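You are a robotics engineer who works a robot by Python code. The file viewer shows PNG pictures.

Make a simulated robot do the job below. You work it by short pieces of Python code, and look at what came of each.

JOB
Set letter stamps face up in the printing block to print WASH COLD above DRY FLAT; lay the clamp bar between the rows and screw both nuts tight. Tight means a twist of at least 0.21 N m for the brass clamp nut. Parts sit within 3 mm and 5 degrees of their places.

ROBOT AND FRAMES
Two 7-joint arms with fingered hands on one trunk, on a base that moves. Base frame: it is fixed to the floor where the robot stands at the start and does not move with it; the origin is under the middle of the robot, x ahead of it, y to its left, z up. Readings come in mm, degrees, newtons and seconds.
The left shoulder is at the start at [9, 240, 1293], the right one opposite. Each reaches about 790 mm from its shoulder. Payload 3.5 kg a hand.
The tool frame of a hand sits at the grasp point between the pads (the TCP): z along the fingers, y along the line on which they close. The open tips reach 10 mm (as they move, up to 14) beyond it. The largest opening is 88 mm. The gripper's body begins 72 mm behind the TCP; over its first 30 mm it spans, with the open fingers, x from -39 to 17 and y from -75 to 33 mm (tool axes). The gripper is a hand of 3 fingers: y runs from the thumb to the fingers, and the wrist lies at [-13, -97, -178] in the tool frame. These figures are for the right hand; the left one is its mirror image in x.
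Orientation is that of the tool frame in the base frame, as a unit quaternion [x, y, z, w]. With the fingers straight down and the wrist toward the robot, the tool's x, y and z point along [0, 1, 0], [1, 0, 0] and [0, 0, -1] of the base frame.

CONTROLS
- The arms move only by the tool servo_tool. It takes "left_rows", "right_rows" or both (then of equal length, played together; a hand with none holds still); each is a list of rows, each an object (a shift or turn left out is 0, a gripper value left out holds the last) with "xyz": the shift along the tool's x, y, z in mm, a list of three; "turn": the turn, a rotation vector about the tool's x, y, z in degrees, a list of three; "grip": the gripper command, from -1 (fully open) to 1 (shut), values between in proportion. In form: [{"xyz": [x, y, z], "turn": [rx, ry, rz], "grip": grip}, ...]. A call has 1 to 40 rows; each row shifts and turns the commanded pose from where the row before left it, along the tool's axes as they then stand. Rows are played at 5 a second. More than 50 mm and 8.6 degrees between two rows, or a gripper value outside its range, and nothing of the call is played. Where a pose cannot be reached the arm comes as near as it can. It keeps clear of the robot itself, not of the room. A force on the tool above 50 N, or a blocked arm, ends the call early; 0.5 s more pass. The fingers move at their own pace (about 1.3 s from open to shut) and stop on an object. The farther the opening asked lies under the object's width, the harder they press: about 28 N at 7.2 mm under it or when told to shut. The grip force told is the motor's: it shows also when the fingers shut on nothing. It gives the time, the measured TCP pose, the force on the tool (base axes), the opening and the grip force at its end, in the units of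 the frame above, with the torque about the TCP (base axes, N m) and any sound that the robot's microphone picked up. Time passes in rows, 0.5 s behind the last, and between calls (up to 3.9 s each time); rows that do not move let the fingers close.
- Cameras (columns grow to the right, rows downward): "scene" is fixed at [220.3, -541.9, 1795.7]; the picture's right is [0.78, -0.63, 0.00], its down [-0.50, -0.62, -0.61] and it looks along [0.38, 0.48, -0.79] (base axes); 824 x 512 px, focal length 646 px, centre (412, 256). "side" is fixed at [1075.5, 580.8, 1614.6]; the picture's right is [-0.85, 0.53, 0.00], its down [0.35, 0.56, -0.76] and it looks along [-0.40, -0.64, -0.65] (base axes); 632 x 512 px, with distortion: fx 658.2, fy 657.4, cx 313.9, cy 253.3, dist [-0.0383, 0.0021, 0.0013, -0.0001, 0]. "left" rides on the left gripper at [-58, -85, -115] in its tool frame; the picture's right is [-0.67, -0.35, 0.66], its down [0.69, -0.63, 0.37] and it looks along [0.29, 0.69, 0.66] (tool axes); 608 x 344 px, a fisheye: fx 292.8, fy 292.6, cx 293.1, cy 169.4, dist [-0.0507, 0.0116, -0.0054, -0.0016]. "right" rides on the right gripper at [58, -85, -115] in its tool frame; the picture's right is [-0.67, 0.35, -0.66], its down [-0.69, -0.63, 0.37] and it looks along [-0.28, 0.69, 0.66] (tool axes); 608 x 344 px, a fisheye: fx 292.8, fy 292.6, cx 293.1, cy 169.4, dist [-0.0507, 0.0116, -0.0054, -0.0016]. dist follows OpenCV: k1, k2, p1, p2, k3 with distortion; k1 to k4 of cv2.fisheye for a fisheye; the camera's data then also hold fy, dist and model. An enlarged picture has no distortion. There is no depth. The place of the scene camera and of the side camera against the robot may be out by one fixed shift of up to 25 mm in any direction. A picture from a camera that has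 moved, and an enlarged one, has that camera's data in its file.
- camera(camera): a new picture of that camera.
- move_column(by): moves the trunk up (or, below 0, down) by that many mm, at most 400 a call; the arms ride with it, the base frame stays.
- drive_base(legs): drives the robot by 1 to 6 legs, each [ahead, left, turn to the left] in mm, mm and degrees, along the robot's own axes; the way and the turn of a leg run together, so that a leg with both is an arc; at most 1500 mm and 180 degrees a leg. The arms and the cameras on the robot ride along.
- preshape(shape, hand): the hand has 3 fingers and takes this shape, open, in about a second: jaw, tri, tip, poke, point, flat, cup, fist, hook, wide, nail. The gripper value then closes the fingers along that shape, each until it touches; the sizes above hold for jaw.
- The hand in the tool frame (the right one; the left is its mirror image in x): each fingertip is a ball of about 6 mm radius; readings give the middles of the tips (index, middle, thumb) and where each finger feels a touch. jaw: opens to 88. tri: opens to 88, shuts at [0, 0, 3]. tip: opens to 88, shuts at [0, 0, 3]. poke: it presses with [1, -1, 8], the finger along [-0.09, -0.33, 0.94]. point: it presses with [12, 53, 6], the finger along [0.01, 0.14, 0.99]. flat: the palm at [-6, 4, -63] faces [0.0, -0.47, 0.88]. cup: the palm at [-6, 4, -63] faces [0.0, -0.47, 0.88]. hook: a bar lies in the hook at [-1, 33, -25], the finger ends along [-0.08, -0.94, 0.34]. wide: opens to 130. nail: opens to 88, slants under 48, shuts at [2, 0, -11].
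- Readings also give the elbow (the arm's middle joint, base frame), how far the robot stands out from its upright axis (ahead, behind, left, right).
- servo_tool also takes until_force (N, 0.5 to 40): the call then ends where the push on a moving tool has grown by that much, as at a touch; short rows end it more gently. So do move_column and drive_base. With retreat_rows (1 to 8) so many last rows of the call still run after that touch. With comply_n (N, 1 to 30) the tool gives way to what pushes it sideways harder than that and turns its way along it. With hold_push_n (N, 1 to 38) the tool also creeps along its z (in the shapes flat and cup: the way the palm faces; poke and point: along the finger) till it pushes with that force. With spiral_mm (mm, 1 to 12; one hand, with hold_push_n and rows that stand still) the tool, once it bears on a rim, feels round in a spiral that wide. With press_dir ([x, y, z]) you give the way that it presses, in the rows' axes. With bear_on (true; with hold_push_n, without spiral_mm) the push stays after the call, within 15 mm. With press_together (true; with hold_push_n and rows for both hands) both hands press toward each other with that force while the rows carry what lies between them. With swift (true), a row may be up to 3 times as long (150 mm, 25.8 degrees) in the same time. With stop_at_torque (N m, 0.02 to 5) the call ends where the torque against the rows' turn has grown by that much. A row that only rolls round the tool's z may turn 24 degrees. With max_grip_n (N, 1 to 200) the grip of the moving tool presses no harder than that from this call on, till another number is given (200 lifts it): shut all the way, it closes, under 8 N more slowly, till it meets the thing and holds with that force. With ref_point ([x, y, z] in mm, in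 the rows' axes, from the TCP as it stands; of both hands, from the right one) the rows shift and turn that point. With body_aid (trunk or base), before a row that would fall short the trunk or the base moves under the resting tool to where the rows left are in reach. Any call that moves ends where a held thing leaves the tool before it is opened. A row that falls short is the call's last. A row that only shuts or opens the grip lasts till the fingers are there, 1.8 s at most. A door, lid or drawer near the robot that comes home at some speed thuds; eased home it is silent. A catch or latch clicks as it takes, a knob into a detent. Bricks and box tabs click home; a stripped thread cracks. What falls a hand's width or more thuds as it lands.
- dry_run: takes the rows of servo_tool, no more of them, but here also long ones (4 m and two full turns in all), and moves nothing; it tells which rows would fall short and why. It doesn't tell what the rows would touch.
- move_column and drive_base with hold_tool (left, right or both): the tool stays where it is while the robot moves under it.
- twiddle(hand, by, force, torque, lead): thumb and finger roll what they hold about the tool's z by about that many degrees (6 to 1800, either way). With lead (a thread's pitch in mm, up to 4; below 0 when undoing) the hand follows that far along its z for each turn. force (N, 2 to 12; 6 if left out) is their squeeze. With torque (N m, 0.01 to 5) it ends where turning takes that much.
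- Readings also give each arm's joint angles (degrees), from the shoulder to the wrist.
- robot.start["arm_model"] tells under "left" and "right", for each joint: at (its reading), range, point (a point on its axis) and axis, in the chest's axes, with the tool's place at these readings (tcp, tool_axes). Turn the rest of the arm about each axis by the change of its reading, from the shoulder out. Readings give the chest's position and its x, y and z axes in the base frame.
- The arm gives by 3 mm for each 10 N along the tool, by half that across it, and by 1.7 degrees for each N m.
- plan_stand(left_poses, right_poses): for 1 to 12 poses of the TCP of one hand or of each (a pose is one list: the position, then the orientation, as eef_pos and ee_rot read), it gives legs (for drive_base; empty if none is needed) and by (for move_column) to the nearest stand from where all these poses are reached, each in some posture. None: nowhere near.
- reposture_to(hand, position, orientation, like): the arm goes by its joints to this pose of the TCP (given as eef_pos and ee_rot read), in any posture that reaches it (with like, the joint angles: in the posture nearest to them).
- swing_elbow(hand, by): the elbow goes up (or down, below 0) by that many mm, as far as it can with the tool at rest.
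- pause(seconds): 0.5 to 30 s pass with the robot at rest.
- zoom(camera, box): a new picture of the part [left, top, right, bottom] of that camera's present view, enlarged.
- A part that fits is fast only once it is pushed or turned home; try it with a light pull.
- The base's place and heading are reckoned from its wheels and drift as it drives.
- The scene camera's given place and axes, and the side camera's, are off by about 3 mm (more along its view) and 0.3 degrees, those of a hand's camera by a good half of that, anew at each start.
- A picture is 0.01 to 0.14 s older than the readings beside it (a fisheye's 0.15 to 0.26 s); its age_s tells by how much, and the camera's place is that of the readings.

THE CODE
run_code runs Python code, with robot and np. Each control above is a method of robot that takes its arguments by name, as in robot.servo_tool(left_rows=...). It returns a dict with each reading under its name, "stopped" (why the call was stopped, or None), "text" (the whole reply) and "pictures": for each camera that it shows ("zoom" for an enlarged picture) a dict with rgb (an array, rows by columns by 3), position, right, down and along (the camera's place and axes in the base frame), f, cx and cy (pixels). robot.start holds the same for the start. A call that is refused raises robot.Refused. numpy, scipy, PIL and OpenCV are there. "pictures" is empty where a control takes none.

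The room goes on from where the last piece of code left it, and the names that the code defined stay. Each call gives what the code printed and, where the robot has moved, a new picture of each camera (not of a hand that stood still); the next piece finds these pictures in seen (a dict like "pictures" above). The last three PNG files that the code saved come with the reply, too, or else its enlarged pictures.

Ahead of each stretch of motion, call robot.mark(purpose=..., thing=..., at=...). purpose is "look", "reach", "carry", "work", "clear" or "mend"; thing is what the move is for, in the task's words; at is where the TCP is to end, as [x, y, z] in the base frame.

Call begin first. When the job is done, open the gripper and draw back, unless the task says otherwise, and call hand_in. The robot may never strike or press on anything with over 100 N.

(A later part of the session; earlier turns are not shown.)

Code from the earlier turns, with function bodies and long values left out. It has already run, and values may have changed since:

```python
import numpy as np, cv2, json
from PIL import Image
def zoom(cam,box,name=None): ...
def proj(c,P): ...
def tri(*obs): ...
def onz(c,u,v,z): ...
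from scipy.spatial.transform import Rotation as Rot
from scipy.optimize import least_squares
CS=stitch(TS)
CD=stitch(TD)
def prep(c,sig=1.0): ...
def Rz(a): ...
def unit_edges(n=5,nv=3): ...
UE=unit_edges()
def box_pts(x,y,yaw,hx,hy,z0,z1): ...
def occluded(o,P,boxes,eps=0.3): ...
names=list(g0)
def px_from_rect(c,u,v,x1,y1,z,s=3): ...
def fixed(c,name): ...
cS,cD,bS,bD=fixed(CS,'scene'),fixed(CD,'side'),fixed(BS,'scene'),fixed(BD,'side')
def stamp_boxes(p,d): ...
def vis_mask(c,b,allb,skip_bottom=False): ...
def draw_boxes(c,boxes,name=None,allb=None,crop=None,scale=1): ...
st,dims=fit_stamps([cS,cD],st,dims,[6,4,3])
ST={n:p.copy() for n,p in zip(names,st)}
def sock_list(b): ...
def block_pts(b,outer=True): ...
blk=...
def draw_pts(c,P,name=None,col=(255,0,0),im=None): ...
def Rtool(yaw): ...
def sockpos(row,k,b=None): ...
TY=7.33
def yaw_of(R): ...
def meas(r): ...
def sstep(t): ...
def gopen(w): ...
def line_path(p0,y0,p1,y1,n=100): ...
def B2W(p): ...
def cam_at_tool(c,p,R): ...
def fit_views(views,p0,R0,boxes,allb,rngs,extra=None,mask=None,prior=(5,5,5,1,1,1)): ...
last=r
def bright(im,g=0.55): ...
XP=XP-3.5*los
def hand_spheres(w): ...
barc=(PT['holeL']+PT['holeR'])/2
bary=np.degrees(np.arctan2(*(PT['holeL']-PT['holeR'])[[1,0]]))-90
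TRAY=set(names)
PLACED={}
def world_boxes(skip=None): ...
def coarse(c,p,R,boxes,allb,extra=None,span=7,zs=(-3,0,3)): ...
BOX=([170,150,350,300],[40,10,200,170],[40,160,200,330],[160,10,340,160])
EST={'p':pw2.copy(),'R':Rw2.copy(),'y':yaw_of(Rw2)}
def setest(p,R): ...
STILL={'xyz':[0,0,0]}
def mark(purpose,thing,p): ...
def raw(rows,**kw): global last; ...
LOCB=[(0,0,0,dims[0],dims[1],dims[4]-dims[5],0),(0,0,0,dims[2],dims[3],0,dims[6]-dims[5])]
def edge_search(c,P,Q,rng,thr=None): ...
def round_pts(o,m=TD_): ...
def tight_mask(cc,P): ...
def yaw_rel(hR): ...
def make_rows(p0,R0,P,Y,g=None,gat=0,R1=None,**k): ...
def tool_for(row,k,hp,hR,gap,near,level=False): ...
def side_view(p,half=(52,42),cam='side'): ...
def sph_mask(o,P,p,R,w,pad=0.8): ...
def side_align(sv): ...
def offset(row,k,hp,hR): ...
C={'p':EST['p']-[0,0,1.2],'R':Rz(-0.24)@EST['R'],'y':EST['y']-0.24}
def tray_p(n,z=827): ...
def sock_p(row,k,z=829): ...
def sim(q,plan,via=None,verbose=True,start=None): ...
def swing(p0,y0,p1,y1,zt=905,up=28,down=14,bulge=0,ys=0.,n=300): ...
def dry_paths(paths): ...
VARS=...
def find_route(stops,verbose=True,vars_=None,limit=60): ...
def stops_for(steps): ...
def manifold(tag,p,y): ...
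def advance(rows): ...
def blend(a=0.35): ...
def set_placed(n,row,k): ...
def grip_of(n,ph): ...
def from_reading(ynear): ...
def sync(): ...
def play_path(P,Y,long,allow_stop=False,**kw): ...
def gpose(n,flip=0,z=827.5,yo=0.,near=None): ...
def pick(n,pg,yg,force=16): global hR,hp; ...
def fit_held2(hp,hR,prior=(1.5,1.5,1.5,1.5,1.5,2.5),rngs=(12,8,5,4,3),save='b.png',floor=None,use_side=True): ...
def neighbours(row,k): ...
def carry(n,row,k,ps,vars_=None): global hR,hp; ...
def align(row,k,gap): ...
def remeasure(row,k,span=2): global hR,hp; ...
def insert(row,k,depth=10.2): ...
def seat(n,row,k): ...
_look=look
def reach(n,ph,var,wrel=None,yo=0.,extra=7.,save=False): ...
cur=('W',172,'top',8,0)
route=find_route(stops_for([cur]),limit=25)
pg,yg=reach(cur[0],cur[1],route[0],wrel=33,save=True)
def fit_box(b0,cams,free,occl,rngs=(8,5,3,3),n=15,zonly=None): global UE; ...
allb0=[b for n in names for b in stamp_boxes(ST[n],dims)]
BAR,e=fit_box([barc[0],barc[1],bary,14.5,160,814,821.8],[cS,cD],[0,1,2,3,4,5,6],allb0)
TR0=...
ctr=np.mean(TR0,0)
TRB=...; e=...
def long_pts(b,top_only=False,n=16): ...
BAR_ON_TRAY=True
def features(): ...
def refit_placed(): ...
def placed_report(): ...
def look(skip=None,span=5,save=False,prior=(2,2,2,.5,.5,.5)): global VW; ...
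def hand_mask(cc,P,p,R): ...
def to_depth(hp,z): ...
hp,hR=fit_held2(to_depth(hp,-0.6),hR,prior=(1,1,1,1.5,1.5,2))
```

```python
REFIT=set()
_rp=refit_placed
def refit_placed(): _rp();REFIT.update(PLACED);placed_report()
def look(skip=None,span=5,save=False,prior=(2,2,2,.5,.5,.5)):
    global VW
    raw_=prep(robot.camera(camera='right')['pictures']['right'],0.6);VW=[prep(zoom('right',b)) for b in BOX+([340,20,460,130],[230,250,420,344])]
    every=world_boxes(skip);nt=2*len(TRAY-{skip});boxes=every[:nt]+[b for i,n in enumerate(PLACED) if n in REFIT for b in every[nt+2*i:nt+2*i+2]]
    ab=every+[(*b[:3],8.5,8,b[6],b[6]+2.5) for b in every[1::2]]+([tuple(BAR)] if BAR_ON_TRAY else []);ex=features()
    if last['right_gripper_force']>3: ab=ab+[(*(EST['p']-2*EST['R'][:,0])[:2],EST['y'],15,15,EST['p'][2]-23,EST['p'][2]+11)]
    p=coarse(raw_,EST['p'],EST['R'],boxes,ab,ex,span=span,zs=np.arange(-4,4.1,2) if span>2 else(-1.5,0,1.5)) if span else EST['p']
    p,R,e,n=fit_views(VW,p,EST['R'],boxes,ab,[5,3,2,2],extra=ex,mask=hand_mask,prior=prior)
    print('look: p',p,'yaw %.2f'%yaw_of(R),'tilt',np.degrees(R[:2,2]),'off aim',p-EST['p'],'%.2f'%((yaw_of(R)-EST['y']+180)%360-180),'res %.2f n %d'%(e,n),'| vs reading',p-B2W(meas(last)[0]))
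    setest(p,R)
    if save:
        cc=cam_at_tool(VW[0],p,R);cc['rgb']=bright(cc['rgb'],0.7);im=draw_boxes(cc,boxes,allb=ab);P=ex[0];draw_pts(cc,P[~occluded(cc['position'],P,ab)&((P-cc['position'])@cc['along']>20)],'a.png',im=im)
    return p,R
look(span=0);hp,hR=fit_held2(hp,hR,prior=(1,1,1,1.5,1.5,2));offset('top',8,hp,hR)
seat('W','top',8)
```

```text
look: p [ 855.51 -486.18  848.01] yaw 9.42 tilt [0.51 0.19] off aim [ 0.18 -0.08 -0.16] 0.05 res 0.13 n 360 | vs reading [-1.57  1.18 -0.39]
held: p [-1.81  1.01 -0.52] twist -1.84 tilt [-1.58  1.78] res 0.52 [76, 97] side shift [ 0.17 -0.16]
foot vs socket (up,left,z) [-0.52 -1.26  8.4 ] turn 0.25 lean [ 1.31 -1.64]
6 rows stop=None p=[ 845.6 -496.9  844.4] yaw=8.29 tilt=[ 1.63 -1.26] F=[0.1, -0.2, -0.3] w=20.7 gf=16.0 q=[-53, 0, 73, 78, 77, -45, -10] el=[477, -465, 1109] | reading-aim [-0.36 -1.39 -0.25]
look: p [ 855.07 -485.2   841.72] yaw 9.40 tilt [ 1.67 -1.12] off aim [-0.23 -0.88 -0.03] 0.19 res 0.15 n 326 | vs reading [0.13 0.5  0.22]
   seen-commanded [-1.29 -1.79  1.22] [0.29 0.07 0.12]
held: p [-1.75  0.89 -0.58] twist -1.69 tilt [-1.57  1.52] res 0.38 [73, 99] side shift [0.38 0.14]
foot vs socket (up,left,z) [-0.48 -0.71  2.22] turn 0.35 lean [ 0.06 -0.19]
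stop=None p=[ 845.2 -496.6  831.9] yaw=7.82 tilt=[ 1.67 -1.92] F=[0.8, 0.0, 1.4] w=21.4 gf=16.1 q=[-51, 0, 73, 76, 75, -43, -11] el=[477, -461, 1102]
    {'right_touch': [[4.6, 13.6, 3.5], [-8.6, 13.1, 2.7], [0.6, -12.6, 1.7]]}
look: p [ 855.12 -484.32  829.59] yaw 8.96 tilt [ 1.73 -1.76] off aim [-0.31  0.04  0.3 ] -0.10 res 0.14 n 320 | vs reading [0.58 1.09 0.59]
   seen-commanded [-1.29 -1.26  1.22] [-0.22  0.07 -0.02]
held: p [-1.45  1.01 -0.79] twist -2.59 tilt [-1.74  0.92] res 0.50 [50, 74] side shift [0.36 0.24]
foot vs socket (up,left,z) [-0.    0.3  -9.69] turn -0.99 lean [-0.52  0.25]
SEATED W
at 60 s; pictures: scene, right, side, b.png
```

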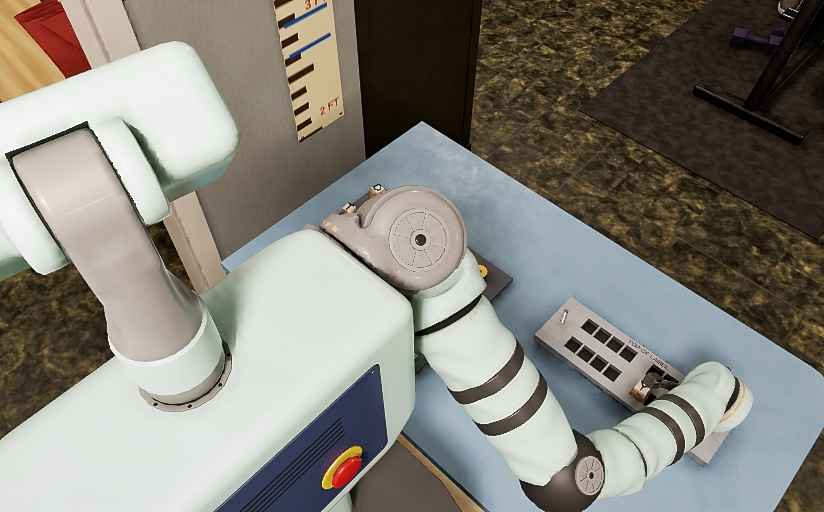

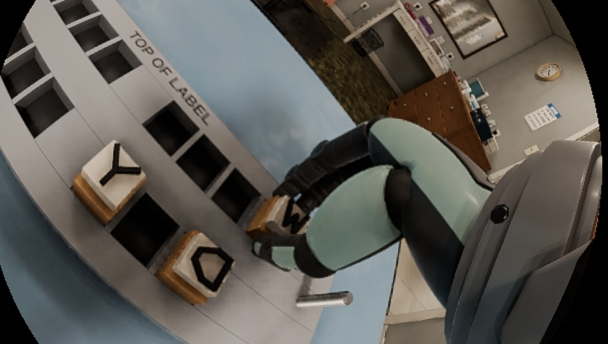

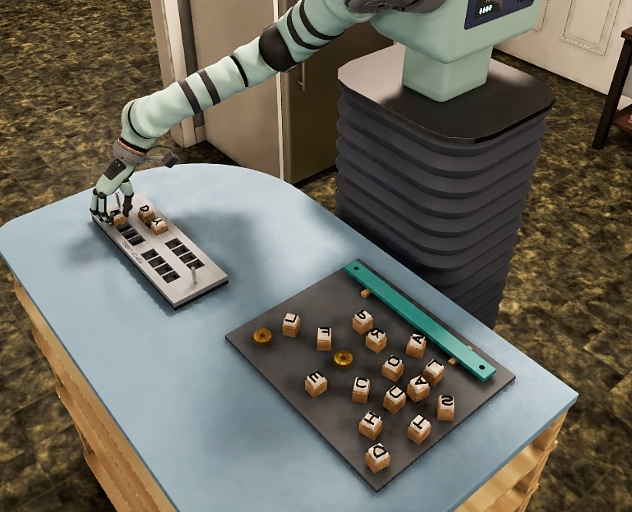

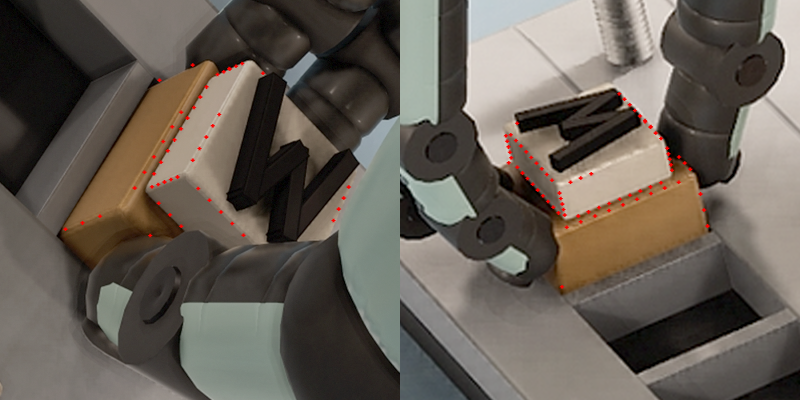

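```python
def gpose(n,flip=0,z=827.0,yo=0.,near=None):
    y=ST[n][2]+flip
    if near is not None: y+=360*round((near-y)/360)
    return np.array([ST[n][0],ST[n][1],z])+Rtool(y)@[2,yo,0],y
ROUTES={}
for c_ in[('A2',-63,'top',7,0),('S',45,'top',6,0),('R',98,'bot',6,180)]:
    print(c_);ROUTES[c_]=find_route(stops_for([c_]),limit=16)
```

```text
('A2', -63, 'top', 7, 0)
route [{'bulge': None}, {'bulge': None}] 2 
('S', 45, 'top', 6, 0)
route [{'bulge': None}, {'bulge': None}] 2 
('R', 98, 'bot', 6, 180)
route [{'bulge': None}, {'bulge': None}] 2
at 60 s; pictures: scene, side
```

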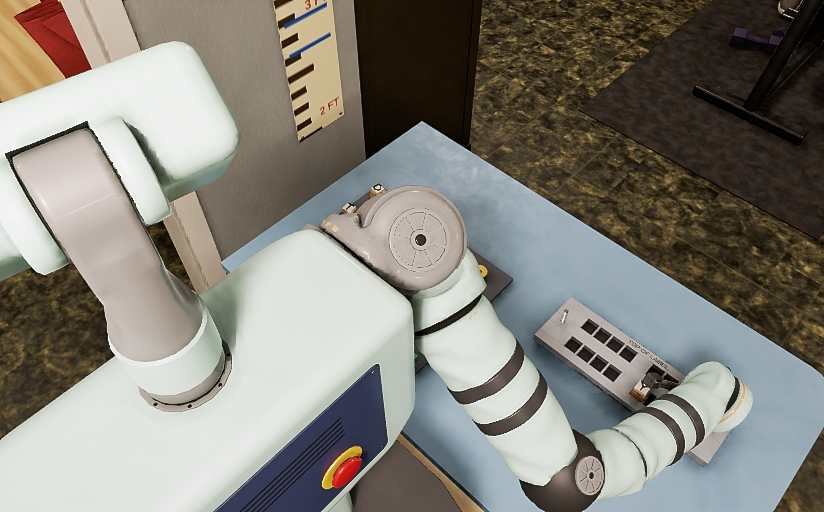

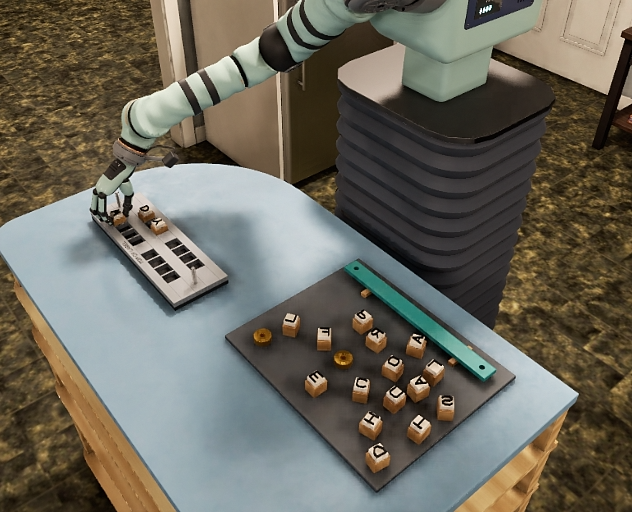

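```python
def fit_held2(hp,hR,prior=(1.5,1.5,1.5,1.5,1.5,2.5),rngs=(12,8,5,4,3),save='b.png',floor=None,depths=(0,)):
    c=prep(zoom('right',[228,172,328,272]),1.2);c['thr']=2.0;pt,Rt=EST['p'],EST['R'];cc=cam_at_tool(c,pt,Rt);prior=np.array(prior)
    c0=cam_at_tool(c,np.zeros(3),np.eye(3));others=world_boxes();others=others+[(*b[:3],8.5,8,b[6],b[6]+2.5) for b in others[1::2]]
    others=[b for b in others if np.hypot(b[0]-pt[0],b[1]-pt[1])<120];zmin=blk[3]+0.3 if floor is None else floor-3
    cams=[cc,side_align(side_view(pt))];res=[]
    for dd in depths:
        h0=to_depth(hp,hp[2]+dd);x=np.zeros(6)
        def ps(x): return pt+Rt@(h0+x[:3]),Rt@Rot.from_rotvec(np.radians(x[3:])).as_matrix()@hR
        for rng in rngs:
            p,R=ps(x);D=[]
            for i,cam in enumerate(cams):
                ow=np.array(cam['position']);o=R.T@(ow-p);P,T,Wt=round_pts(o);Pw=p+P@R.T
                m=~occluded(o,P,LOCB+[(0,0,0,8.5,8,7,9.8)],eps=0.6)&~occluded(ow,Pw,others,eps=-0.8)&(Pw[:,2]>zmin)
                m&=~(tight_mask(c0,(Pw-pt)@Rt) if i==0 else sph_mask(ow,Pw,pt,Rt,last['right_width']-1,0.2))
                if m.sum()<3: continue
                Pm,Tm,Wm=P[m],T[m],Wt[m];tg,n,ok=edge_search(cam,p+Pm@R.T,p+(Pm+.3*Tm)@R.T,rng if i==0 else max(2,int(round(rng/2.6))))
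                D.append((cam,Pm[ok],tg[ok],n[ok],Wm[ok]*(1 if i==0 else 2.2)))
            def f(x):
                p,R=ps(x);return np.concatenate([((proj(cam,p+Pm@R.T)-tg)*n).sum(1)*Wm for cam,Pm,tg,n,Wm in D])
            def g(x):
                r=f(x);k=max(1.2,rng/4);return np.r_[np.sign(r)*k*np.sqrt(np.log1p((r/k)**2)),x/prior*2]
            s=least_squares(g,x);x=s.x
        res.append((np.exp(-(f(x)/1.5)**2).sum()-abs(dd),ps(x),D,np.median(np.abs(s.fun))))
    sc,(p,R),D,e=max(res,key=lambda r:r[0]);h_p,h_R=Rt.T@(p-pt),Rt.T@R;yw=(yaw_rel(h_R)+45)%90-45
    print('held: p',h_p,'twist %.2f'%yw,'tilt',np.degrees(h_R[:2,2]),'res %.2f'%e,[len(d[1]) for d in D],'scores',[int(r[0]) for r in res])
    if save:
        ims=[]
        for cam,Pm,*_ in D:
            cam=dict(cam);u,v=proj(cam,p-[0,0,6]);k=0.7 if cam['rgb'].shape[1]==608 else 1.75
            M=np.array([[k,0,165-u*k],[0,k,165-v*k]]);cam['rgb']=cv2.warpAffine(bright(cam['rgb'],.65),M,(330,330),flags=cv2.INTER_CUBIC)
            cam['f']*=k;cam['cx']=cam['cx']*k+165-u*k;cam['cy']=cam['cy']*k+165-v*k
            ims.append(draw_pts(cam,p+Pm@R.T))
        Image.fromarray(np.hstack(ims)).save(save)
    return h_p,h_R
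def pick(n,pg,yg,force=16):
    global hp,hR
    P,Y=line_path(EST['p'],EST['y'],pg,yg);s=np.linspace(0,1,100);P[:,:2]=EST['p'][:2]+np.outer(sstep(s/0.55),pg[:2]-EST['p'][:2]);Y=EST['y']+(yg-EST['y'])*sstep(s/0.55)
    play_path(P,Y,False,skw=dict(v=8,ramp=2),settle=0,tail=[dict(STILL),{'grip':1.0},dict(STILL)],max_grip_n=force)
    t=last.get('right_touch');print('   touch',t)
    if t is None or any(v is None for v in t): raise RuntimeError('grip not on all three tips')
    TRAY.discard(n);look(span=0,prior=(.7,.7,.7,.25,.25,.25));blend(0.25)
    hp0=EST['R'].T@(np.array([*ST[n][:2],dims[5]])-EST['p']);hR0=EST['R'].T@Rz(ST[n][2]);print('   as it stood',hp0);hp0[1]=0.4
    hp,hR=fit_held2(hp0,hR0,prior=(1,0.7,0.5,1.5,1.5,2.5),floor=806)
def carry(n,row,k,ps,vars_=None):
    global hp,hR
    gap=25 if neighbours(row,k) else 9
    pp,yp,R1=tool_for(row,k,hp,hR,gap,ps+TY)
    for v in (vars_ or VARS):
        P,Y=swing(C['p'],C['y'],pp,yp,up=33,down=max(6,34-gap),**v)
        rows=make_rows(C['p'],C['R'],P,Y);t=robot.dry_run(right_rows=rows)['text'].split('\n')[0]
        if t.startswith('every'):
            kk,t=dry_paths([(P,Y),line_path(pp,yp,pp-[0,0,gap+10],yp)])
            if kk==2: break
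        print(v,t[:150])
    else: raise RuntimeError('no route')
    mark('carry','letter stamp '+n[0],pp-[0,0,gap+10]);print(v)
    play_path(P,Y,True,check=False)
    look(span=6);blend();hp,hR=fit_held2(hp,hR,prior=(1,1,.8,1.5,1.5,2),depths=(0,-1.3,1.3));return offset(row,k,hp,hR)
def hover_ok(pg):
    if np.linalg.norm(EST['p']-pg-[0,0,26])>6 or np.linalg.norm(EST['p']-B2W(meas(last)[0]))>4: raise RuntimeError('hover check')
cur=('A2',-63,'top',7,0)
pg,yg=reach(cur[0],cur[1],ROUTES[cur][0],wrel=33,save=True);refit_placed();hover_ok(pg)
pick('A2',pg,yg)
```

```text
stop=None p=[ 846.8 -495.8  834.2] yaw=7.82 tilt=[ 1.67 -1.92] F=[-0.3, 0.3, 0.1] w=31.9 gf=0.0 q=[-52, 0, 73, 76, 75, -43, -10] el=[479, -462, 1102]
22 rows stop=None p=[567.2  75.9 854.8] yaw=-56.54 tilt=[ 0.14 -0.08] F=[-1.4, -0.5, 0.3] w=32.2 gf=0.0 q=[86, -10, 146, 93, -105, -58, 122] el=[311, 62, 1225] | reading-aim [ 1.78  3.   -1.1 ]
look: p [566.18  83.02 851.59] yaw -55.30 tilt [ 0.25 -0.11] off aim [ 1.11  3.73 -1.41] -0.03 res 0.46 n 1490 | vs reading [-0.67  0.73 -0.31]
   seen-commanded [ 1.09  3.72 -1.43] [-0.11 -0.25 -0.02]
   D2 [-0.02 -0.13] turn 0.2 dz 2.61;   Y [ 0.43 -0.26] turn -0.4 dz 2.69;   W [-0.34  0.33] turn 0.4 dz 2.90;
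9 rows stop=None p=[566.1  69.3 829.5] yaw=-56.39 tilt=[-0.29  0.15] F=[-0.5, -0.2, -1.0] w=21.2 gf=16.0 q=[82, -10, 146, 90, -104, -57, 123] el=[318, 56, 1207] | reading-aim [ 0.79 -3.62 -0.4 ]
   touch [[4.1, 12.6, 2.5], [-9.1, 12.9, 3.0], [-0.2, -12.8, 1.4]]
look: p [564.41  79.16 826.56] yaw -55.29 tilt [0.14 0.15] off aim [-0.66 -0.13 -0.44] -0.02 res 0.55 n 1041 | vs reading [-1.46  3.49 -0.04]
   seen-commanded [ 0.11  2.26 -1.36] [ 0.08 -0.3  -0.04]
   as it stood [-1.38  0.28 -1.39]
held: p [-1.09  0.48 -2.34] twist 0.07 tilt [ 1.13 -1.25] res 0.65 [51, 86] scores [93]
at 70 s; pictures: scene, right, side, a.png, b.png
```

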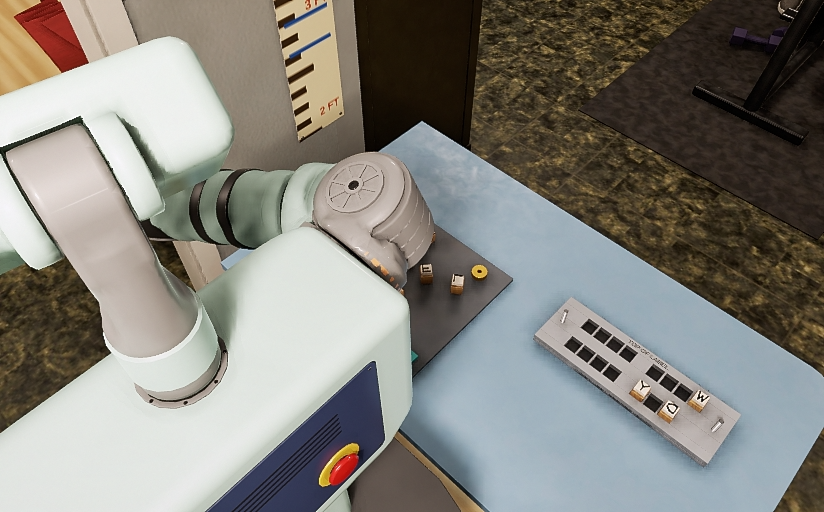

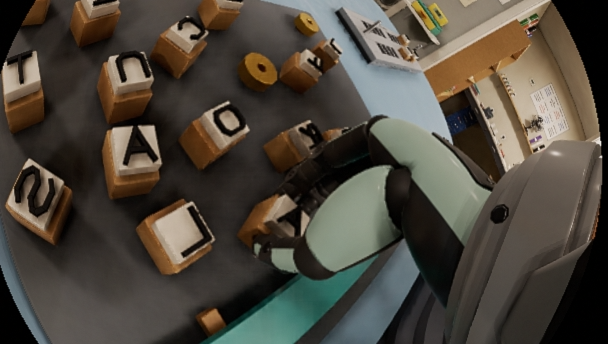

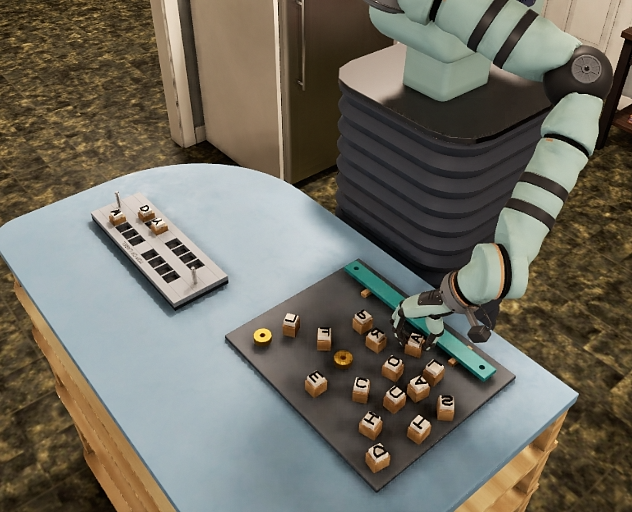

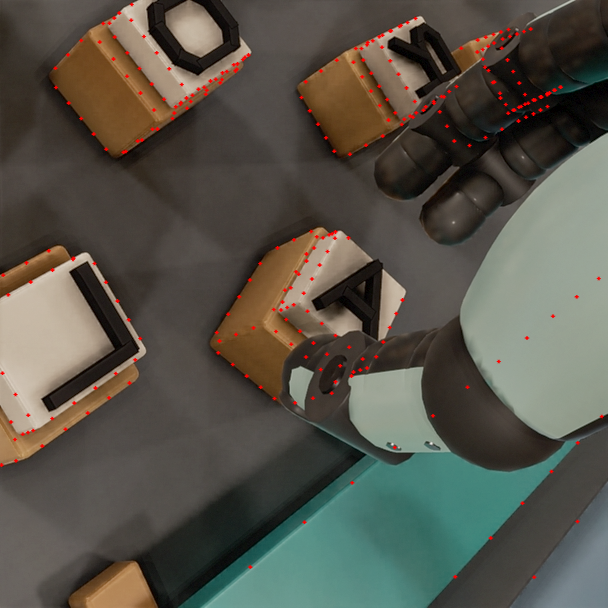

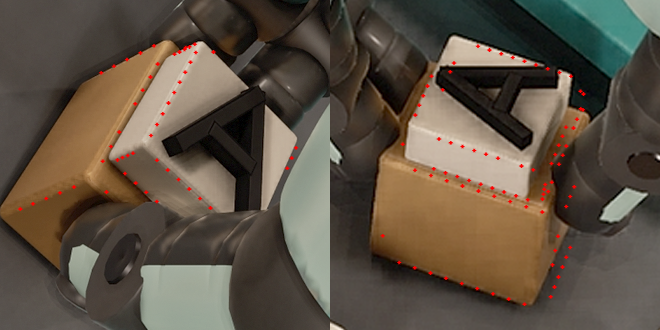

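```python
look(span=3);hp,hR=fit_held2(to_depth(hp,-1.2),hR,prior=(1,1,.8,1.5,1.5,2),floor=806,depths=(0,-1.3,1.3),save='c.png')
carry('A2','top',7,0)
```

```text
look: p [565.14  76.9  826.73] yaw -55.27 tilt [-0.02  0.15] off aim [ 0.74 -2.26  0.16] 0.02 res 0.49 n 1420 | vs reading [-0.72  1.23  0.13]
held: p [-0.83  0.35 -1.75] twist -1.55 tilt [0.38 0.34] res 0.46 [69, 108] scores [133, 133, 85]
{'bulge': None}
21 rows stop=None p=[ 841.6 -472.5  868.3] yaw=7.54 tilt=[-0.08 -0.09] F=[0.1, 0.5, -1.2] w=21.2 gf=16.0 q=[-12, 11, 138, 85, 56, -94, -23] el=[542, -300, 1015] | reading-aim [-2.36 -2.15  2.  ]
look: p [ 850.87 -462.61  863.67] yaw 8.82 tilt [-0.13  0.06] off aim [-2.02 -3.39  0.27] -0.06 res 0.21 n 608 | vs reading [ 0.33 -1.24 -1.73]
   seen-commanded [-2.02 -3.39  0.25] [ 0.06  0.13 -0.06]
held: p [-0.84  0.02 -1.38] twist -1.72 tilt [0.3  0.67] res 0.56 [76, 102] scores [130, 130, 128]
foot vs socket (up,left,z) [-2.94 -3.07 24.89] turn -0.22 lean [0.78 0.24]
at 75 s; pictures: scene, right, side, c.png, b.png
```

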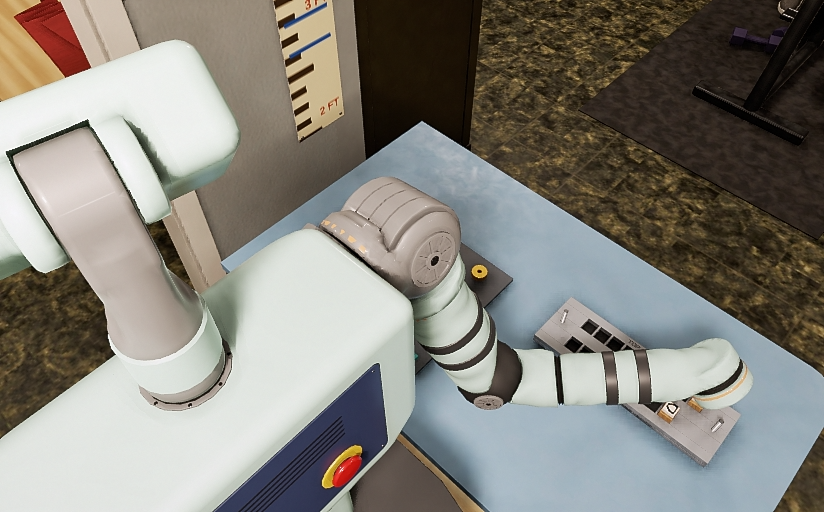

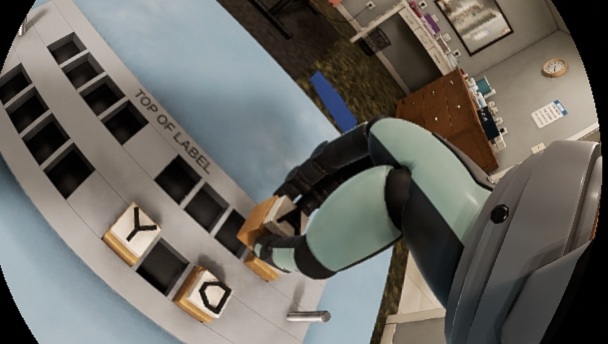

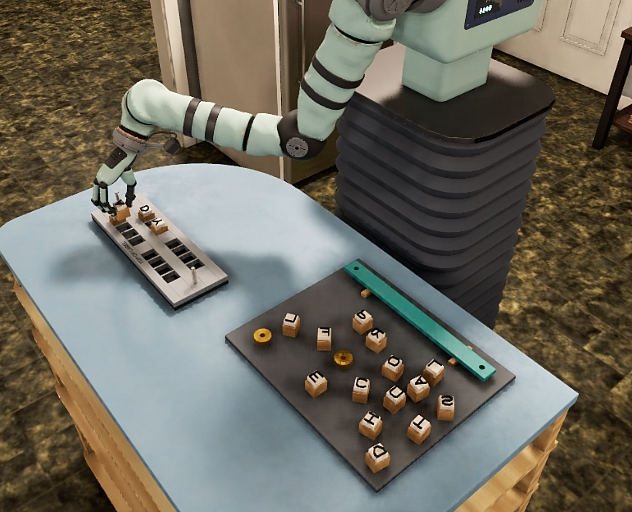

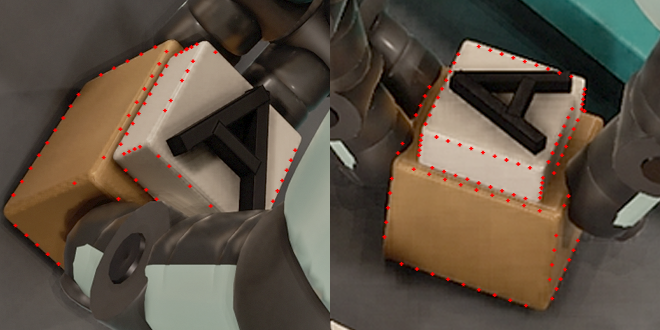

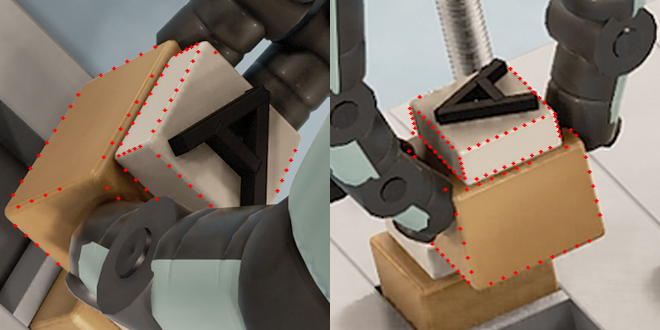

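```python
def align(row,k,gap):
    pp,yp,R1=tool_for(row,k,hp,hR,gap,EST['y'],level=True);high=EST['p'][2]-pp[2]>12
    P,Y=line_path(EST['p'],EST['y'],pp,yp);s=np.linspace(0,1,100);h=sstep(s/(0.35 if high else 0.6))
    P[:,:2]=EST['p'][:2]+np.outer(h,pp[:2]-EST['p'][:2]);Y=EST['y']+(yp-EST['y'])*h
    play_path(P,Y,False,R1=R1,skw=dict(v=7 if high else 4,w=2,ramp=1.5),check=False)
    return remeasure(row,k,span=3)
def pick(n,pg,yg,force=16):
    global hp,hR
    P,Y=line_path(EST['p'],EST['y'],pg,yg);s=np.linspace(0,1,100);P[:,:2]=EST['p'][:2]+np.outer(sstep(s/0.55),pg[:2]-EST['p'][:2]);Y=EST['y']+(yg-EST['y'])*sstep(s/0.55)
    play_path(P,Y,False,skw=dict(v=8,ramp=2),settle=0,tail=[dict(STILL),{'grip':1.0},dict(STILL)],max_grip_n=force)
    t=last.get('right_touch');print('   touch',t)
    if t is None or any(v is None for v in t): raise RuntimeError('grip not on all three tips')
    TRAY.discard(n);look(span=3,prior=(1.5,1.5,1.2,.35,.35,.35));blend(0.25)
    hp0=EST['R'].T@(np.array([*ST[n][:2],dims[5]])-EST['p']);hR0=EST['R'].T@Rz(ST[n][2]);print('   as it stood',hp0);hp0[1]=0.4
    hp,hR=fit_held2(hp0,hR0,prior=(1,0.7,0.6,1.5,1.5,2.5),floor=806,depths=(0,-1,1))
seat('A2','top',7)
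for c_ in[('S',45,'top',6,0),('H',106,'top',5,0)]:
    print(c_);ROUTES[c_]=find_route(stops_for([c_]),limit=16)
```

```text
7 rows stop=None p=[ 845.6 -470.   843.9] yaw=7.70 tilt=[0.56 0.12] F=[0.6, 0.8, -0.7] w=21.5 gf=16.3 q=[-12, 11, 137, 81, 55, -88, -27] el=[538, -296, 1013] | reading-aim [1.37 0.51 0.02]
look: p [ 853.87 -457.69  841.12] yaw 8.84 tilt [0.57 0.19] off aim [0.76 1.63 0.14] -0.20 res 0.22 n 504 | vs reading [-0.61  1.11  0.12]
   seen-commanded [-0.58 -0.56  0.3 ] [-0.17  0.12 -0.24]
held: p [-1.35  0.21 -1.17] twist 0.65 tilt [0.32 1.43] res 0.42 [77, 104] scores [144]
foot vs socket (up,left,z) [0.84 0.92 2.14] turn 2.16 lean [0.84 0.25]
stop=None p=[ 844.4 -469.5  831.3] yaw=5.84 tilt=[1.37 0.15] F=[0.9, -2.0, 2.1] w=21.3 gf=15.3 q=[-11, 10, 137, 80, 54, -84, -28] el=[534, -298, 1011]
    {'right_touch': [[5.2, 13.0, 2.9], [-9.2, 13.6, 3.3], [0.7, -12.9, 2.6]]}
look: p [ 853.31 -459.05  829.37] yaw 6.97 tilt [1.24 0.36] off aim [ 0.39 -0.22  0.59] 0.30 res 0.25 n 476 | vs reading [ 0.03 -0.72  0.97]
   seen-commanded [-0.07 -0.67  0.82] [-0.26  0.23  0.12]
held: p [-0.94 -0.15 -1.27] twist -0.19 tilt [0.53 1.31] res 0.54 [55, 81] scores [101]
foot vs socket (up,left,z) [-0.    0.02 -9.52] turn -0.54 lean [0.04 0.32]
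SEATED A2
('S', 45, 'top', 6, 0)
route [{'bulge': None}, {'bulge': None}] 2 
('H', 106, 'top', 5, 0)
route [{'bulge': None}, {'bulge': None}] 2
at 79 s; pictures: scene, right, side, b.png
```

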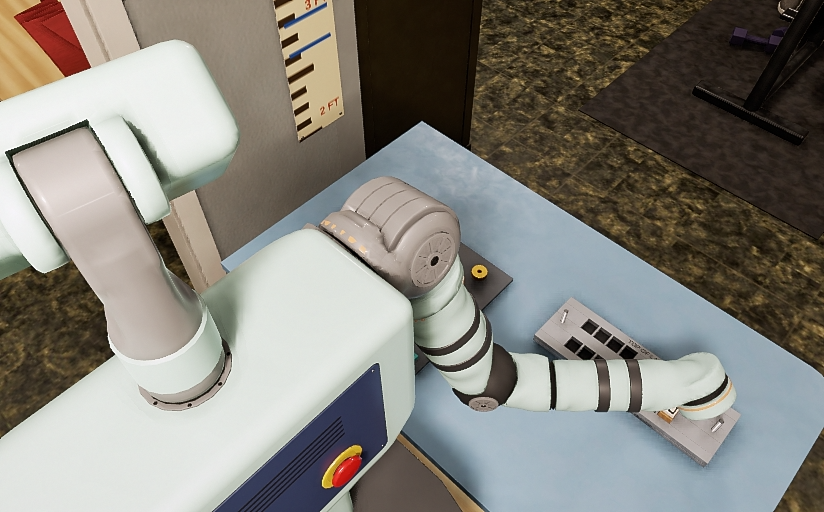

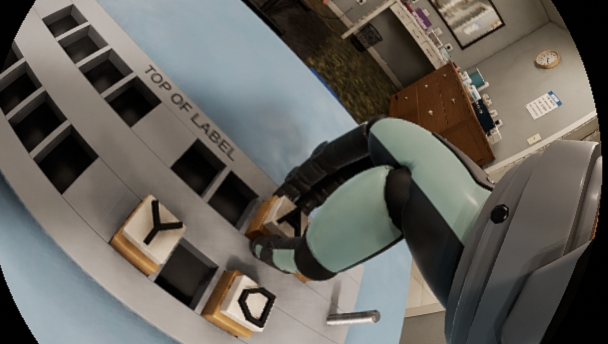

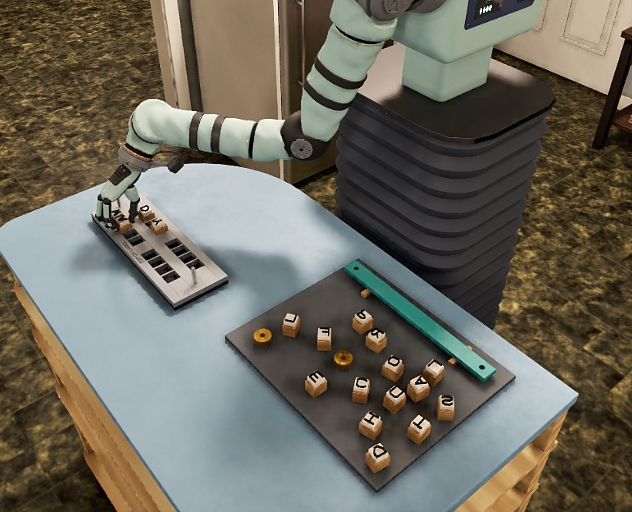

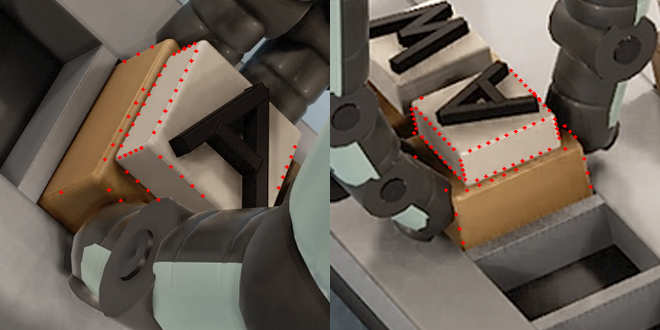

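```python
def cycle(cur,wrel=33,yo=0.,extra=7.,do_seat=True):
    n,ph,row,k,ps=cur;rt=ROUTES[cur]
    pg,yg=reach(n,ph,rt[0],wrel=wrel,yo=yo,extra=extra);refit_placed();hover_ok(pg)
    pick(n,pg,yg)
    d=carry(n,row,k,ps,vars_=[rt[1]]+[v for v in VARS if v!=rt[1]])
    if np.abs(d[:2]).max()>5.5 or np.linalg.norm(EST['p']-B2W(meas(last)[0]))>4.5: raise RuntimeError('check the hover')
    if do_seat: return seat(n,row,k)
def routes(*cs,limit=16):
    for c_ in cs: print(c_,end=' ');ROUTES[c_]=find_route(stops_for([c_]),limit=limit)
cycle(('S',45,'top',6,0))
routes(('H',106,'top',5,0),('H',-74,'top',5,0))
```

```text
stop=None p=[ 844.5 -470.5  832.6] yaw=5.84 tilt=[1.29 0.23] F=[0.0, -0.6, -0.1] w=32.6 gf=0.0 q=[-11, 10, 137, 80, 54, -84, -28] el=[534, -298, 1011]
23 rows stop=None p=[603.7 187.5 854.8] yaw=50.99 tilt=[ 0.18 -0.18] F=[0.1, 0.0, 0.0] w=32.6 gf=0.2 q=[84, -5, 146, 100, -4, -42, -74] el=[339, 71, 1220] | reading-aim [ 2.29  0.16 -1.1 ]
look: p [600.78 196.47 851.22] yaw 52.09 tilt [-0.04 -0.15] off aim [ 1.62  2.15 -1.78] -0.41 res 0.41 n 444 | vs reading [-0.67  1.99 -0.67]
   seen-commanded [ 1.64  2.16 -1.78] [-0.15  0.04 -0.41]
   D2 [ 0.05 -0.14] turn 0.1 dz 2.71;   Y [ 0.45 -0.26] turn -0.5 dz 2.76;   W [-0.4   0.38] turn 0.3 dz 2.78;   A2 [0.17 0.31] turn -0.6 dz 2.76;
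9 rows stop=None p=[602.7 186.  830.4] yaw=51.46 tilt=[ 0.1 -0.4] F=[-0.5, 0.3, -0.4] w=20.9 gf=16.1 q=[80, -6, 146, 97, -1, -41, -76] el=[342, 66, 1200] | reading-aim [ 1.32 -1.35  0.5 ]
   touch [[3.8, 12.8, 3.3], [-9.3, 11.3, 2.5], [0.2, -12.2, 1.8]]
look: p [599.71 192.51 827.05] yaw 52.55 tilt [ 0.03 -0.31] off aim [ 0.55 -1.82  0.05] 0.05 res 0.41 n 241 | vs reading [-0.76 -0.47 -0.45]
   seen-commanded [ 1.6  -0.45 -1.11] [-0.41 -0.01 -0.22]
   as it stood [-0.46  1.1  -0.91]
held: p [-0.4  -0.34 -0.86] twist -0.79 tilt [0.23 0.07] res 0.43 [74, 34] scores [87, 86, 86]
{'bulge': None}
23 rows stop=None p=[ 842.  -444.6  865.9] yaw=6.81 tilt=[0.07 0.25] F=[-0.5, 0.1, -0.2] w=20.6 gf=16.2 q=[-7, 11, 138, 90, 53, -95, -21] el=[543, -273, 1006] | reading-aim [ 0.22  0.37 -1.29]
look: p [ 851.18 -433.95  862.58] yaw 8.06 tilt [ 0.29 -0.03] off aim [ 0.94 -0.11 -1.71] -0.06 res 0.27 n 668 | vs reading [ 0.73 -0.49 -0.42]
   seen-commanded [ 0.93 -0.12 -1.7 ] [-0.03 -0.29 -0.06]
held: p [-1.08 -0.58 -1.08] twist 0.15 tilt [0.46 0.65] res 0.58 [74, 81] scores [112, 107, 103]
foot vs socket (up,left,z) [ 0.57 -1.04 23.51] turn 0.88 lean [0.36 0.54]
7 rows stop=None p=[ 841.3 -445.5  845. ] yaw=6.32 tilt=[0.53 0.76] F=[0.4, 0.7, 0.3] w=20.6 gf=16.0 q=[-7, 10, 138, 86, 53, -90, -24] el=[536, -275, 1004] | reading-aim [-0.62 -1.16  0.82]
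look: p [ 849.73 -433.33  842.36] yaw 7.51 tilt [0.31 0.91] off aim [-0.66 -0.12  1.07] 0.34 res 0.25 n 602 | vs reading [-0.04  1.05  0.26]
   seen-commanded [ 0.01 -0.2  -0.03] [0.34 0.09 0.3 ]
held: p [-1.16 -0.41 -0.73] twist 0.08 tilt [0.29 0.72] res 0.50 [72, 95] scores [127]
foot vs socket (up,left,z) [-0.6   0.1   2.92] turn 0.28 lean [ 0.3  -0.57]
stop=None p=[ 841.3 -444.6  831.7] yaw=5.84 tilt=[0.81 0.04] F=[-0.3, 0.3, 0.4] w=20.4 gf=15.3 q=[-7, 10, 138, 84, 52, -86, -26] el=[530, -273, 1004]
    {'right_touch': [[4.0, 13.3, 3.5], [-8.4, 11.6, 2.8], [0.7, -14.6, 2.3]]}
look: p [ 849.95 -433.17  830.17] yaw 7.13 tilt [0.69 0.2 ] off aim [-0.26 -0.01  0.93] -0.11 res 0.27 n 555 | vs reading [0.2  0.31 1.37]
   seen-commanded [-0.27 -0.09  0.91] [0.07 0.06 0.12]
held: p [-1.12 -0.04 -0.21] twist -0.47 tilt [0.62 0.42] res 0.43 [59, 78] scores [111]
foot vs socket (up,left,z) [ 0.23 -0.12 -9.77] turn -0.66 lean [-0.29  0.51]
SEATED S
('H', 106, 'top', 5, 0) route [{'bulge': None}, {'bulge': None}] 2 
('H', -74, 'top', 5, 0) route [{'bulge': None}, {'bulge': None}] 2
at 97 s; pictures: scene, right, side, b.png
```

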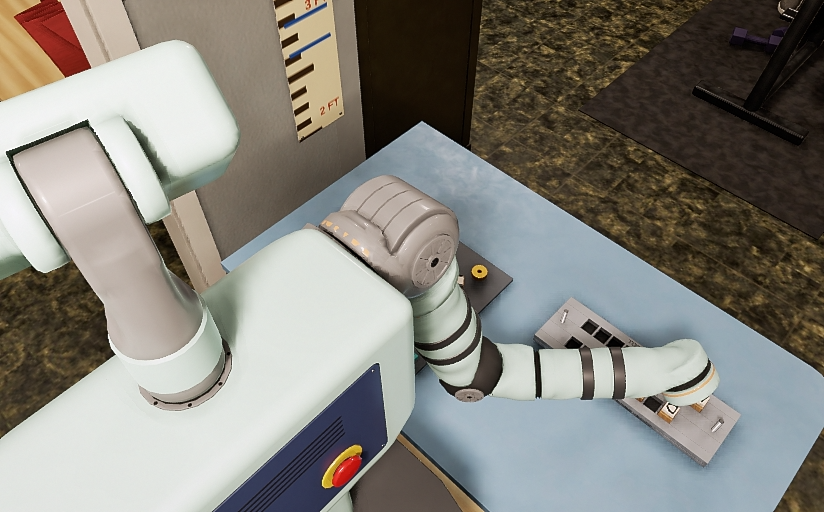

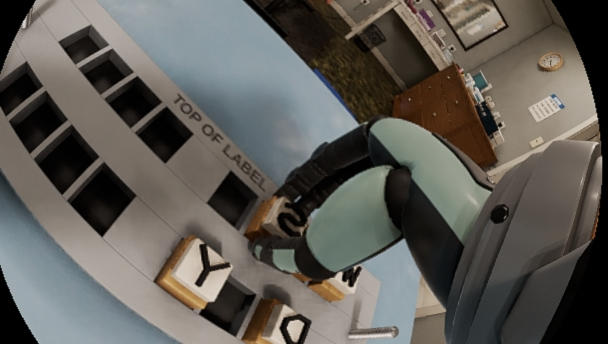

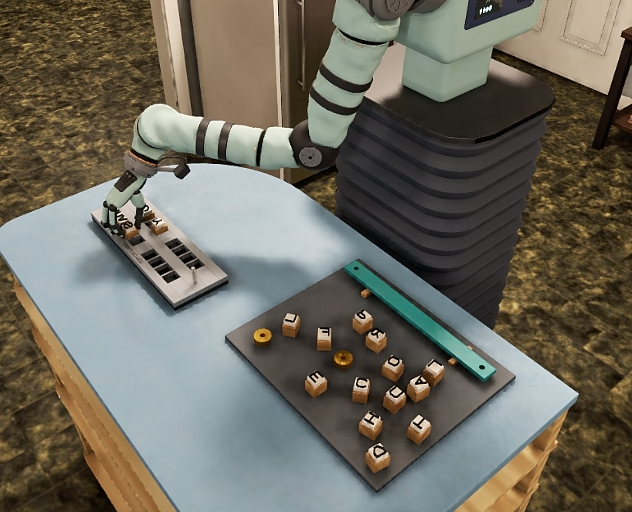

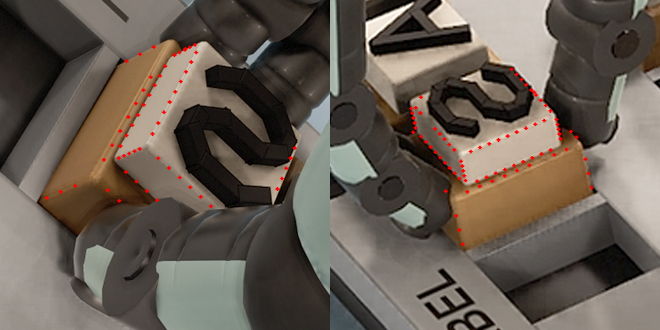

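```python
cycle(('H',106,'top',5,0))
routes(('C',37,'top',3,0),('R',98,'bot',6,180),('A1',81,'bot',1,90))
```

```text
stop=None p=[ 841.9 -443.9  834.9] yaw=5.84 tilt=[0.81 0.04] F=[-1.0, 0.5, -0.5] w=31.7 gf=0.1 q=[-6, 10, 139, 85, 51, -86, -27] el=[535, -268, 1005]
21 rows stop=None p=[712.9 152.5 854.8] yaw=112.73 tilt=[ 0.36 -0.04] F=[-0.1, 0.6, 0.5] w=31.8 gf=0.0 q=[27, 10, 78, 80, 53, -114, -47] el=[506, -67, 1035] | reading-aim [ 2.21  1.87 -1.1 ]
look: p [710.37 161.77 852.71] yaw 113.84 tilt [ 0.16 -0.2 ] off aim [ 1.35  2.29 -0.29] 0.02 res 0.52 n 871 | vs reading [-0.85  0.42  0.81]
   seen-commanded [ 1.35  2.29 -0.29] [-0.2  -0.16  0.01]
   D2 [ 0.08 -0.15] turn -0.0 dz 2.72;   Y [ 0.46 -0.26] turn -0.6 dz 2.75;   W [-0.42  0.36] turn 0.1 dz 2.72;   A2 [0.17 0.37] turn -0.5 dz 2.70;   S [ 0.33 -0.09] turn -0.1 dz 2.49;
9 rows stop=None p=[710.4 148.9 830.8] yaw=112.73 tilt=[-0.05  0.22] F=[0.0, 0.7, -0.4] w=19.6 gf=15.7 q=[25, 10, 78, 76, 52, -108, -52] el=[508, -75, 1028] | reading-aim [-0.23 -1.77  0.9 ]
   touch [[4.9, 11.8, 3.5], [-8.9, 12.4, 3.2], [-0.3, -13.8, 2.3]]
look: p [708.73 158.76 825.42] yaw 113.82 tilt [-0.25  0.16] off aim [-0.29 -0.72 -1.58] -0.00 res 0.58 n 631 | vs reading [-0.06  1.05 -2.48]
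   seen-commanded [ 0.64  0.71 -1.76] [0.03 0.14 0.01]
   as it stood [-2.55  0.55 -2.53]
held: p [-2.18 -0.53 -3.11] twist -1.74 tilt [0.21 1.59] res 0.49 [65, 78] scores [106, 104, 91]
{'bulge': None} right hand would fall short: row 36, 37 (row 36: joint 3, 7 at its end (1 is at the shoulder); short by 11.0 mm and 5.0 degrees; another posture of th
{'bulge': 0} right hand would fall short: row 36, 37 (row 36: joint 3, 7 at its end (1 is at the shoulder); short by 10.0 mm and 7.0 degrees; another posture of th
{'bulge': 0, 'ys': -1} right hand would fall short: row 37, 38, 40 (row 37: joint 3, 7 at its end (1 is at the shoulder); short by 37.0 mm and 7.0 degrees; another posture o
{'bulge': 0, 'ys': 1} right hand would fall short: row 38, 39 (row 38: joint 3, 7 at its end (1 is at the shoulder); short by 9.0 mm and 7.0 degrees; another posture of the
{'bulge': 45} right hand would fall short: row 36, 37 (row 36: joint 3, 7 at its end (1 is at the shoulder); short by 15.0 mm and 8.0 degrees; another posture of th
{'bulge': -45} right hand would fall short: row 36, 37 (row 36: joint 3, 7 at its end (1 is at the shoulder); short by 7.0 mm and 6.0 degrees; another posture of the
{'bulge': 45, 'ys': -1} right hand would fall short: row 36, 37, 38 (row 36: joint 3, 7 at its end (1 is at the shoulder); short by 27.0 mm and 8.0 degrees; another posture o
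{'bulge': 45, 'ys': 1} right hand would fall short: row 38, 39 (row 38: joint 3, 7 at its end (1 is at the shoulder); short by 11.0 mm and 8.0 degrees; another posture of th
{'bulge': 90} right hand would fall short: row 22, 23, 25, 26, 27, 28, 29, 30, 31, 32, 33, 34, 35, 36, 37 (row 22: the arm is stretched; short by 28.0 mm and 8.0 de
{'bulge': -45, 'ys': -1} right hand would fall short: row 37, 38, 39 (row 37: joint 3, 7 at its end (1 is at the shoulder); short by 19.0 mm and 4.0 degrees; another posture o
{'bulge': -45, 'ys': 1} right hand would fall short: row 38, 39 (row 38: joint 3, 7 at its end (1 is at the shoulder); short by 7.0 mm and 7.0 degrees; another posture of the
Traceback (most recent call last):
  File "code60", line 2, in <module>
    cycle(('H',106,'top',5,0))
    ~~~~~^^^^^^^^^^^^^^^^^^^^^
  File "code59", line 6, in cycle
    d=carry(n,row,k,ps,vars_=[rt[1]]+[v for v in VARS if v!=rt[1]])
  File "code56", line 56, in carry
    else: raise RuntimeError('no route')
          ^^^^^^^^^^^^^^^^^^^^^^^^^^^^^^
RuntimeError: no route
at 107 s; pictures: scene, right, side, b.png
```

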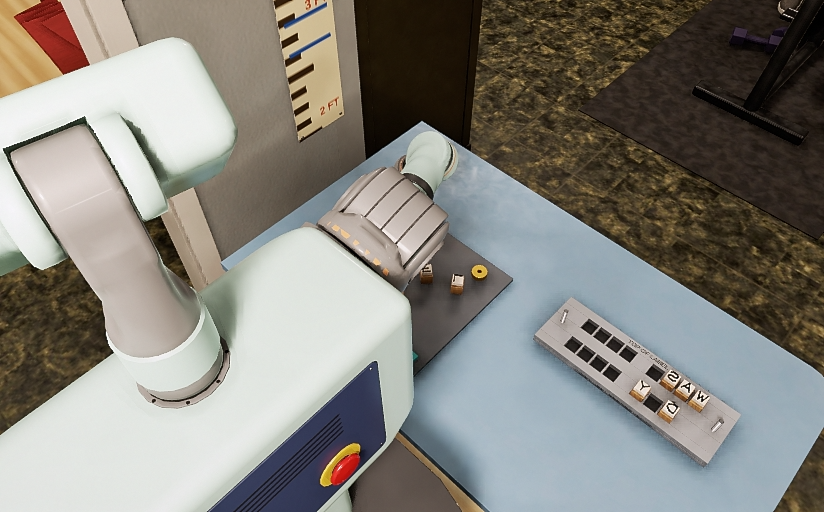

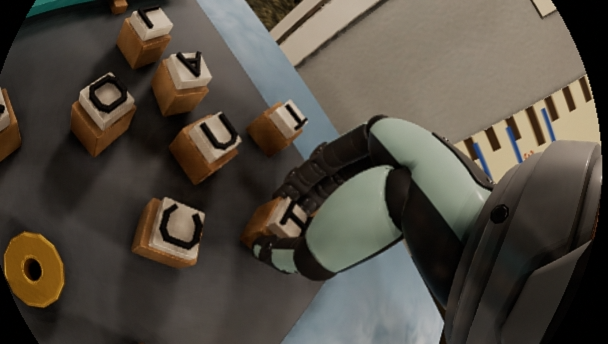

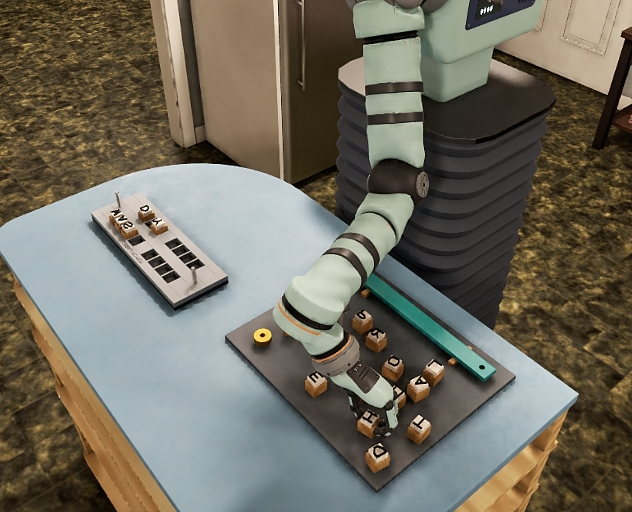

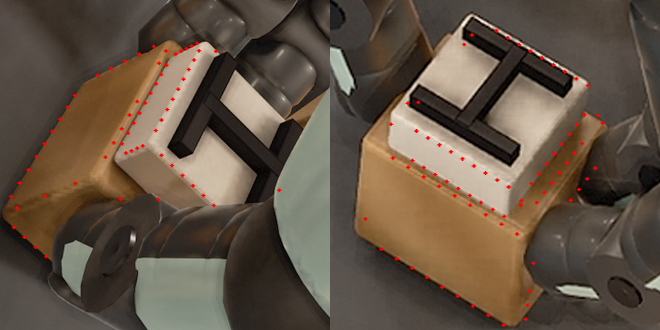

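```python
hR=hR@Rz(180)
from_reading(EST['y']);look(span=3)
every=world_boxes();ims=[]
for v in (VW[1],VW[2],VW[3]):
    cc=cam_at_tool(v,EST['p'],EST['R']);cc['rgb']=bright(cc['rgb'],.7);im=draw_boxes(cc,every);P=features()[0];ims.append(draw_pts(cc,P[(P-cc['position'])@cc['along']>20],im=im,col=(0,255,0)))
Image.fromarray(np.hstack(ims)).save('a.png')
hp,hR=fit_held2(to_depth(hp,-1.2),hR,prior=(1,0.7,0.6,1.5,1.5,2.5),floor=806,depths=(0,-1,1))
```

```text
look: p [708.73 158.76 825.43] yaw 113.82 tilt [-0.25  0.17] off aim [-0.05  1.05 -2.47] 0.11 res 0.57 n 631 | vs reading [-0.05  1.05 -2.47]
held: p [-2.18 -0.53 -3.11] twist -1.80 tilt [0.21 1.7 ] res 0.47 [65, 77] scores [94, 104, 82]
at 107 s; pictures: a.png, b.png
```

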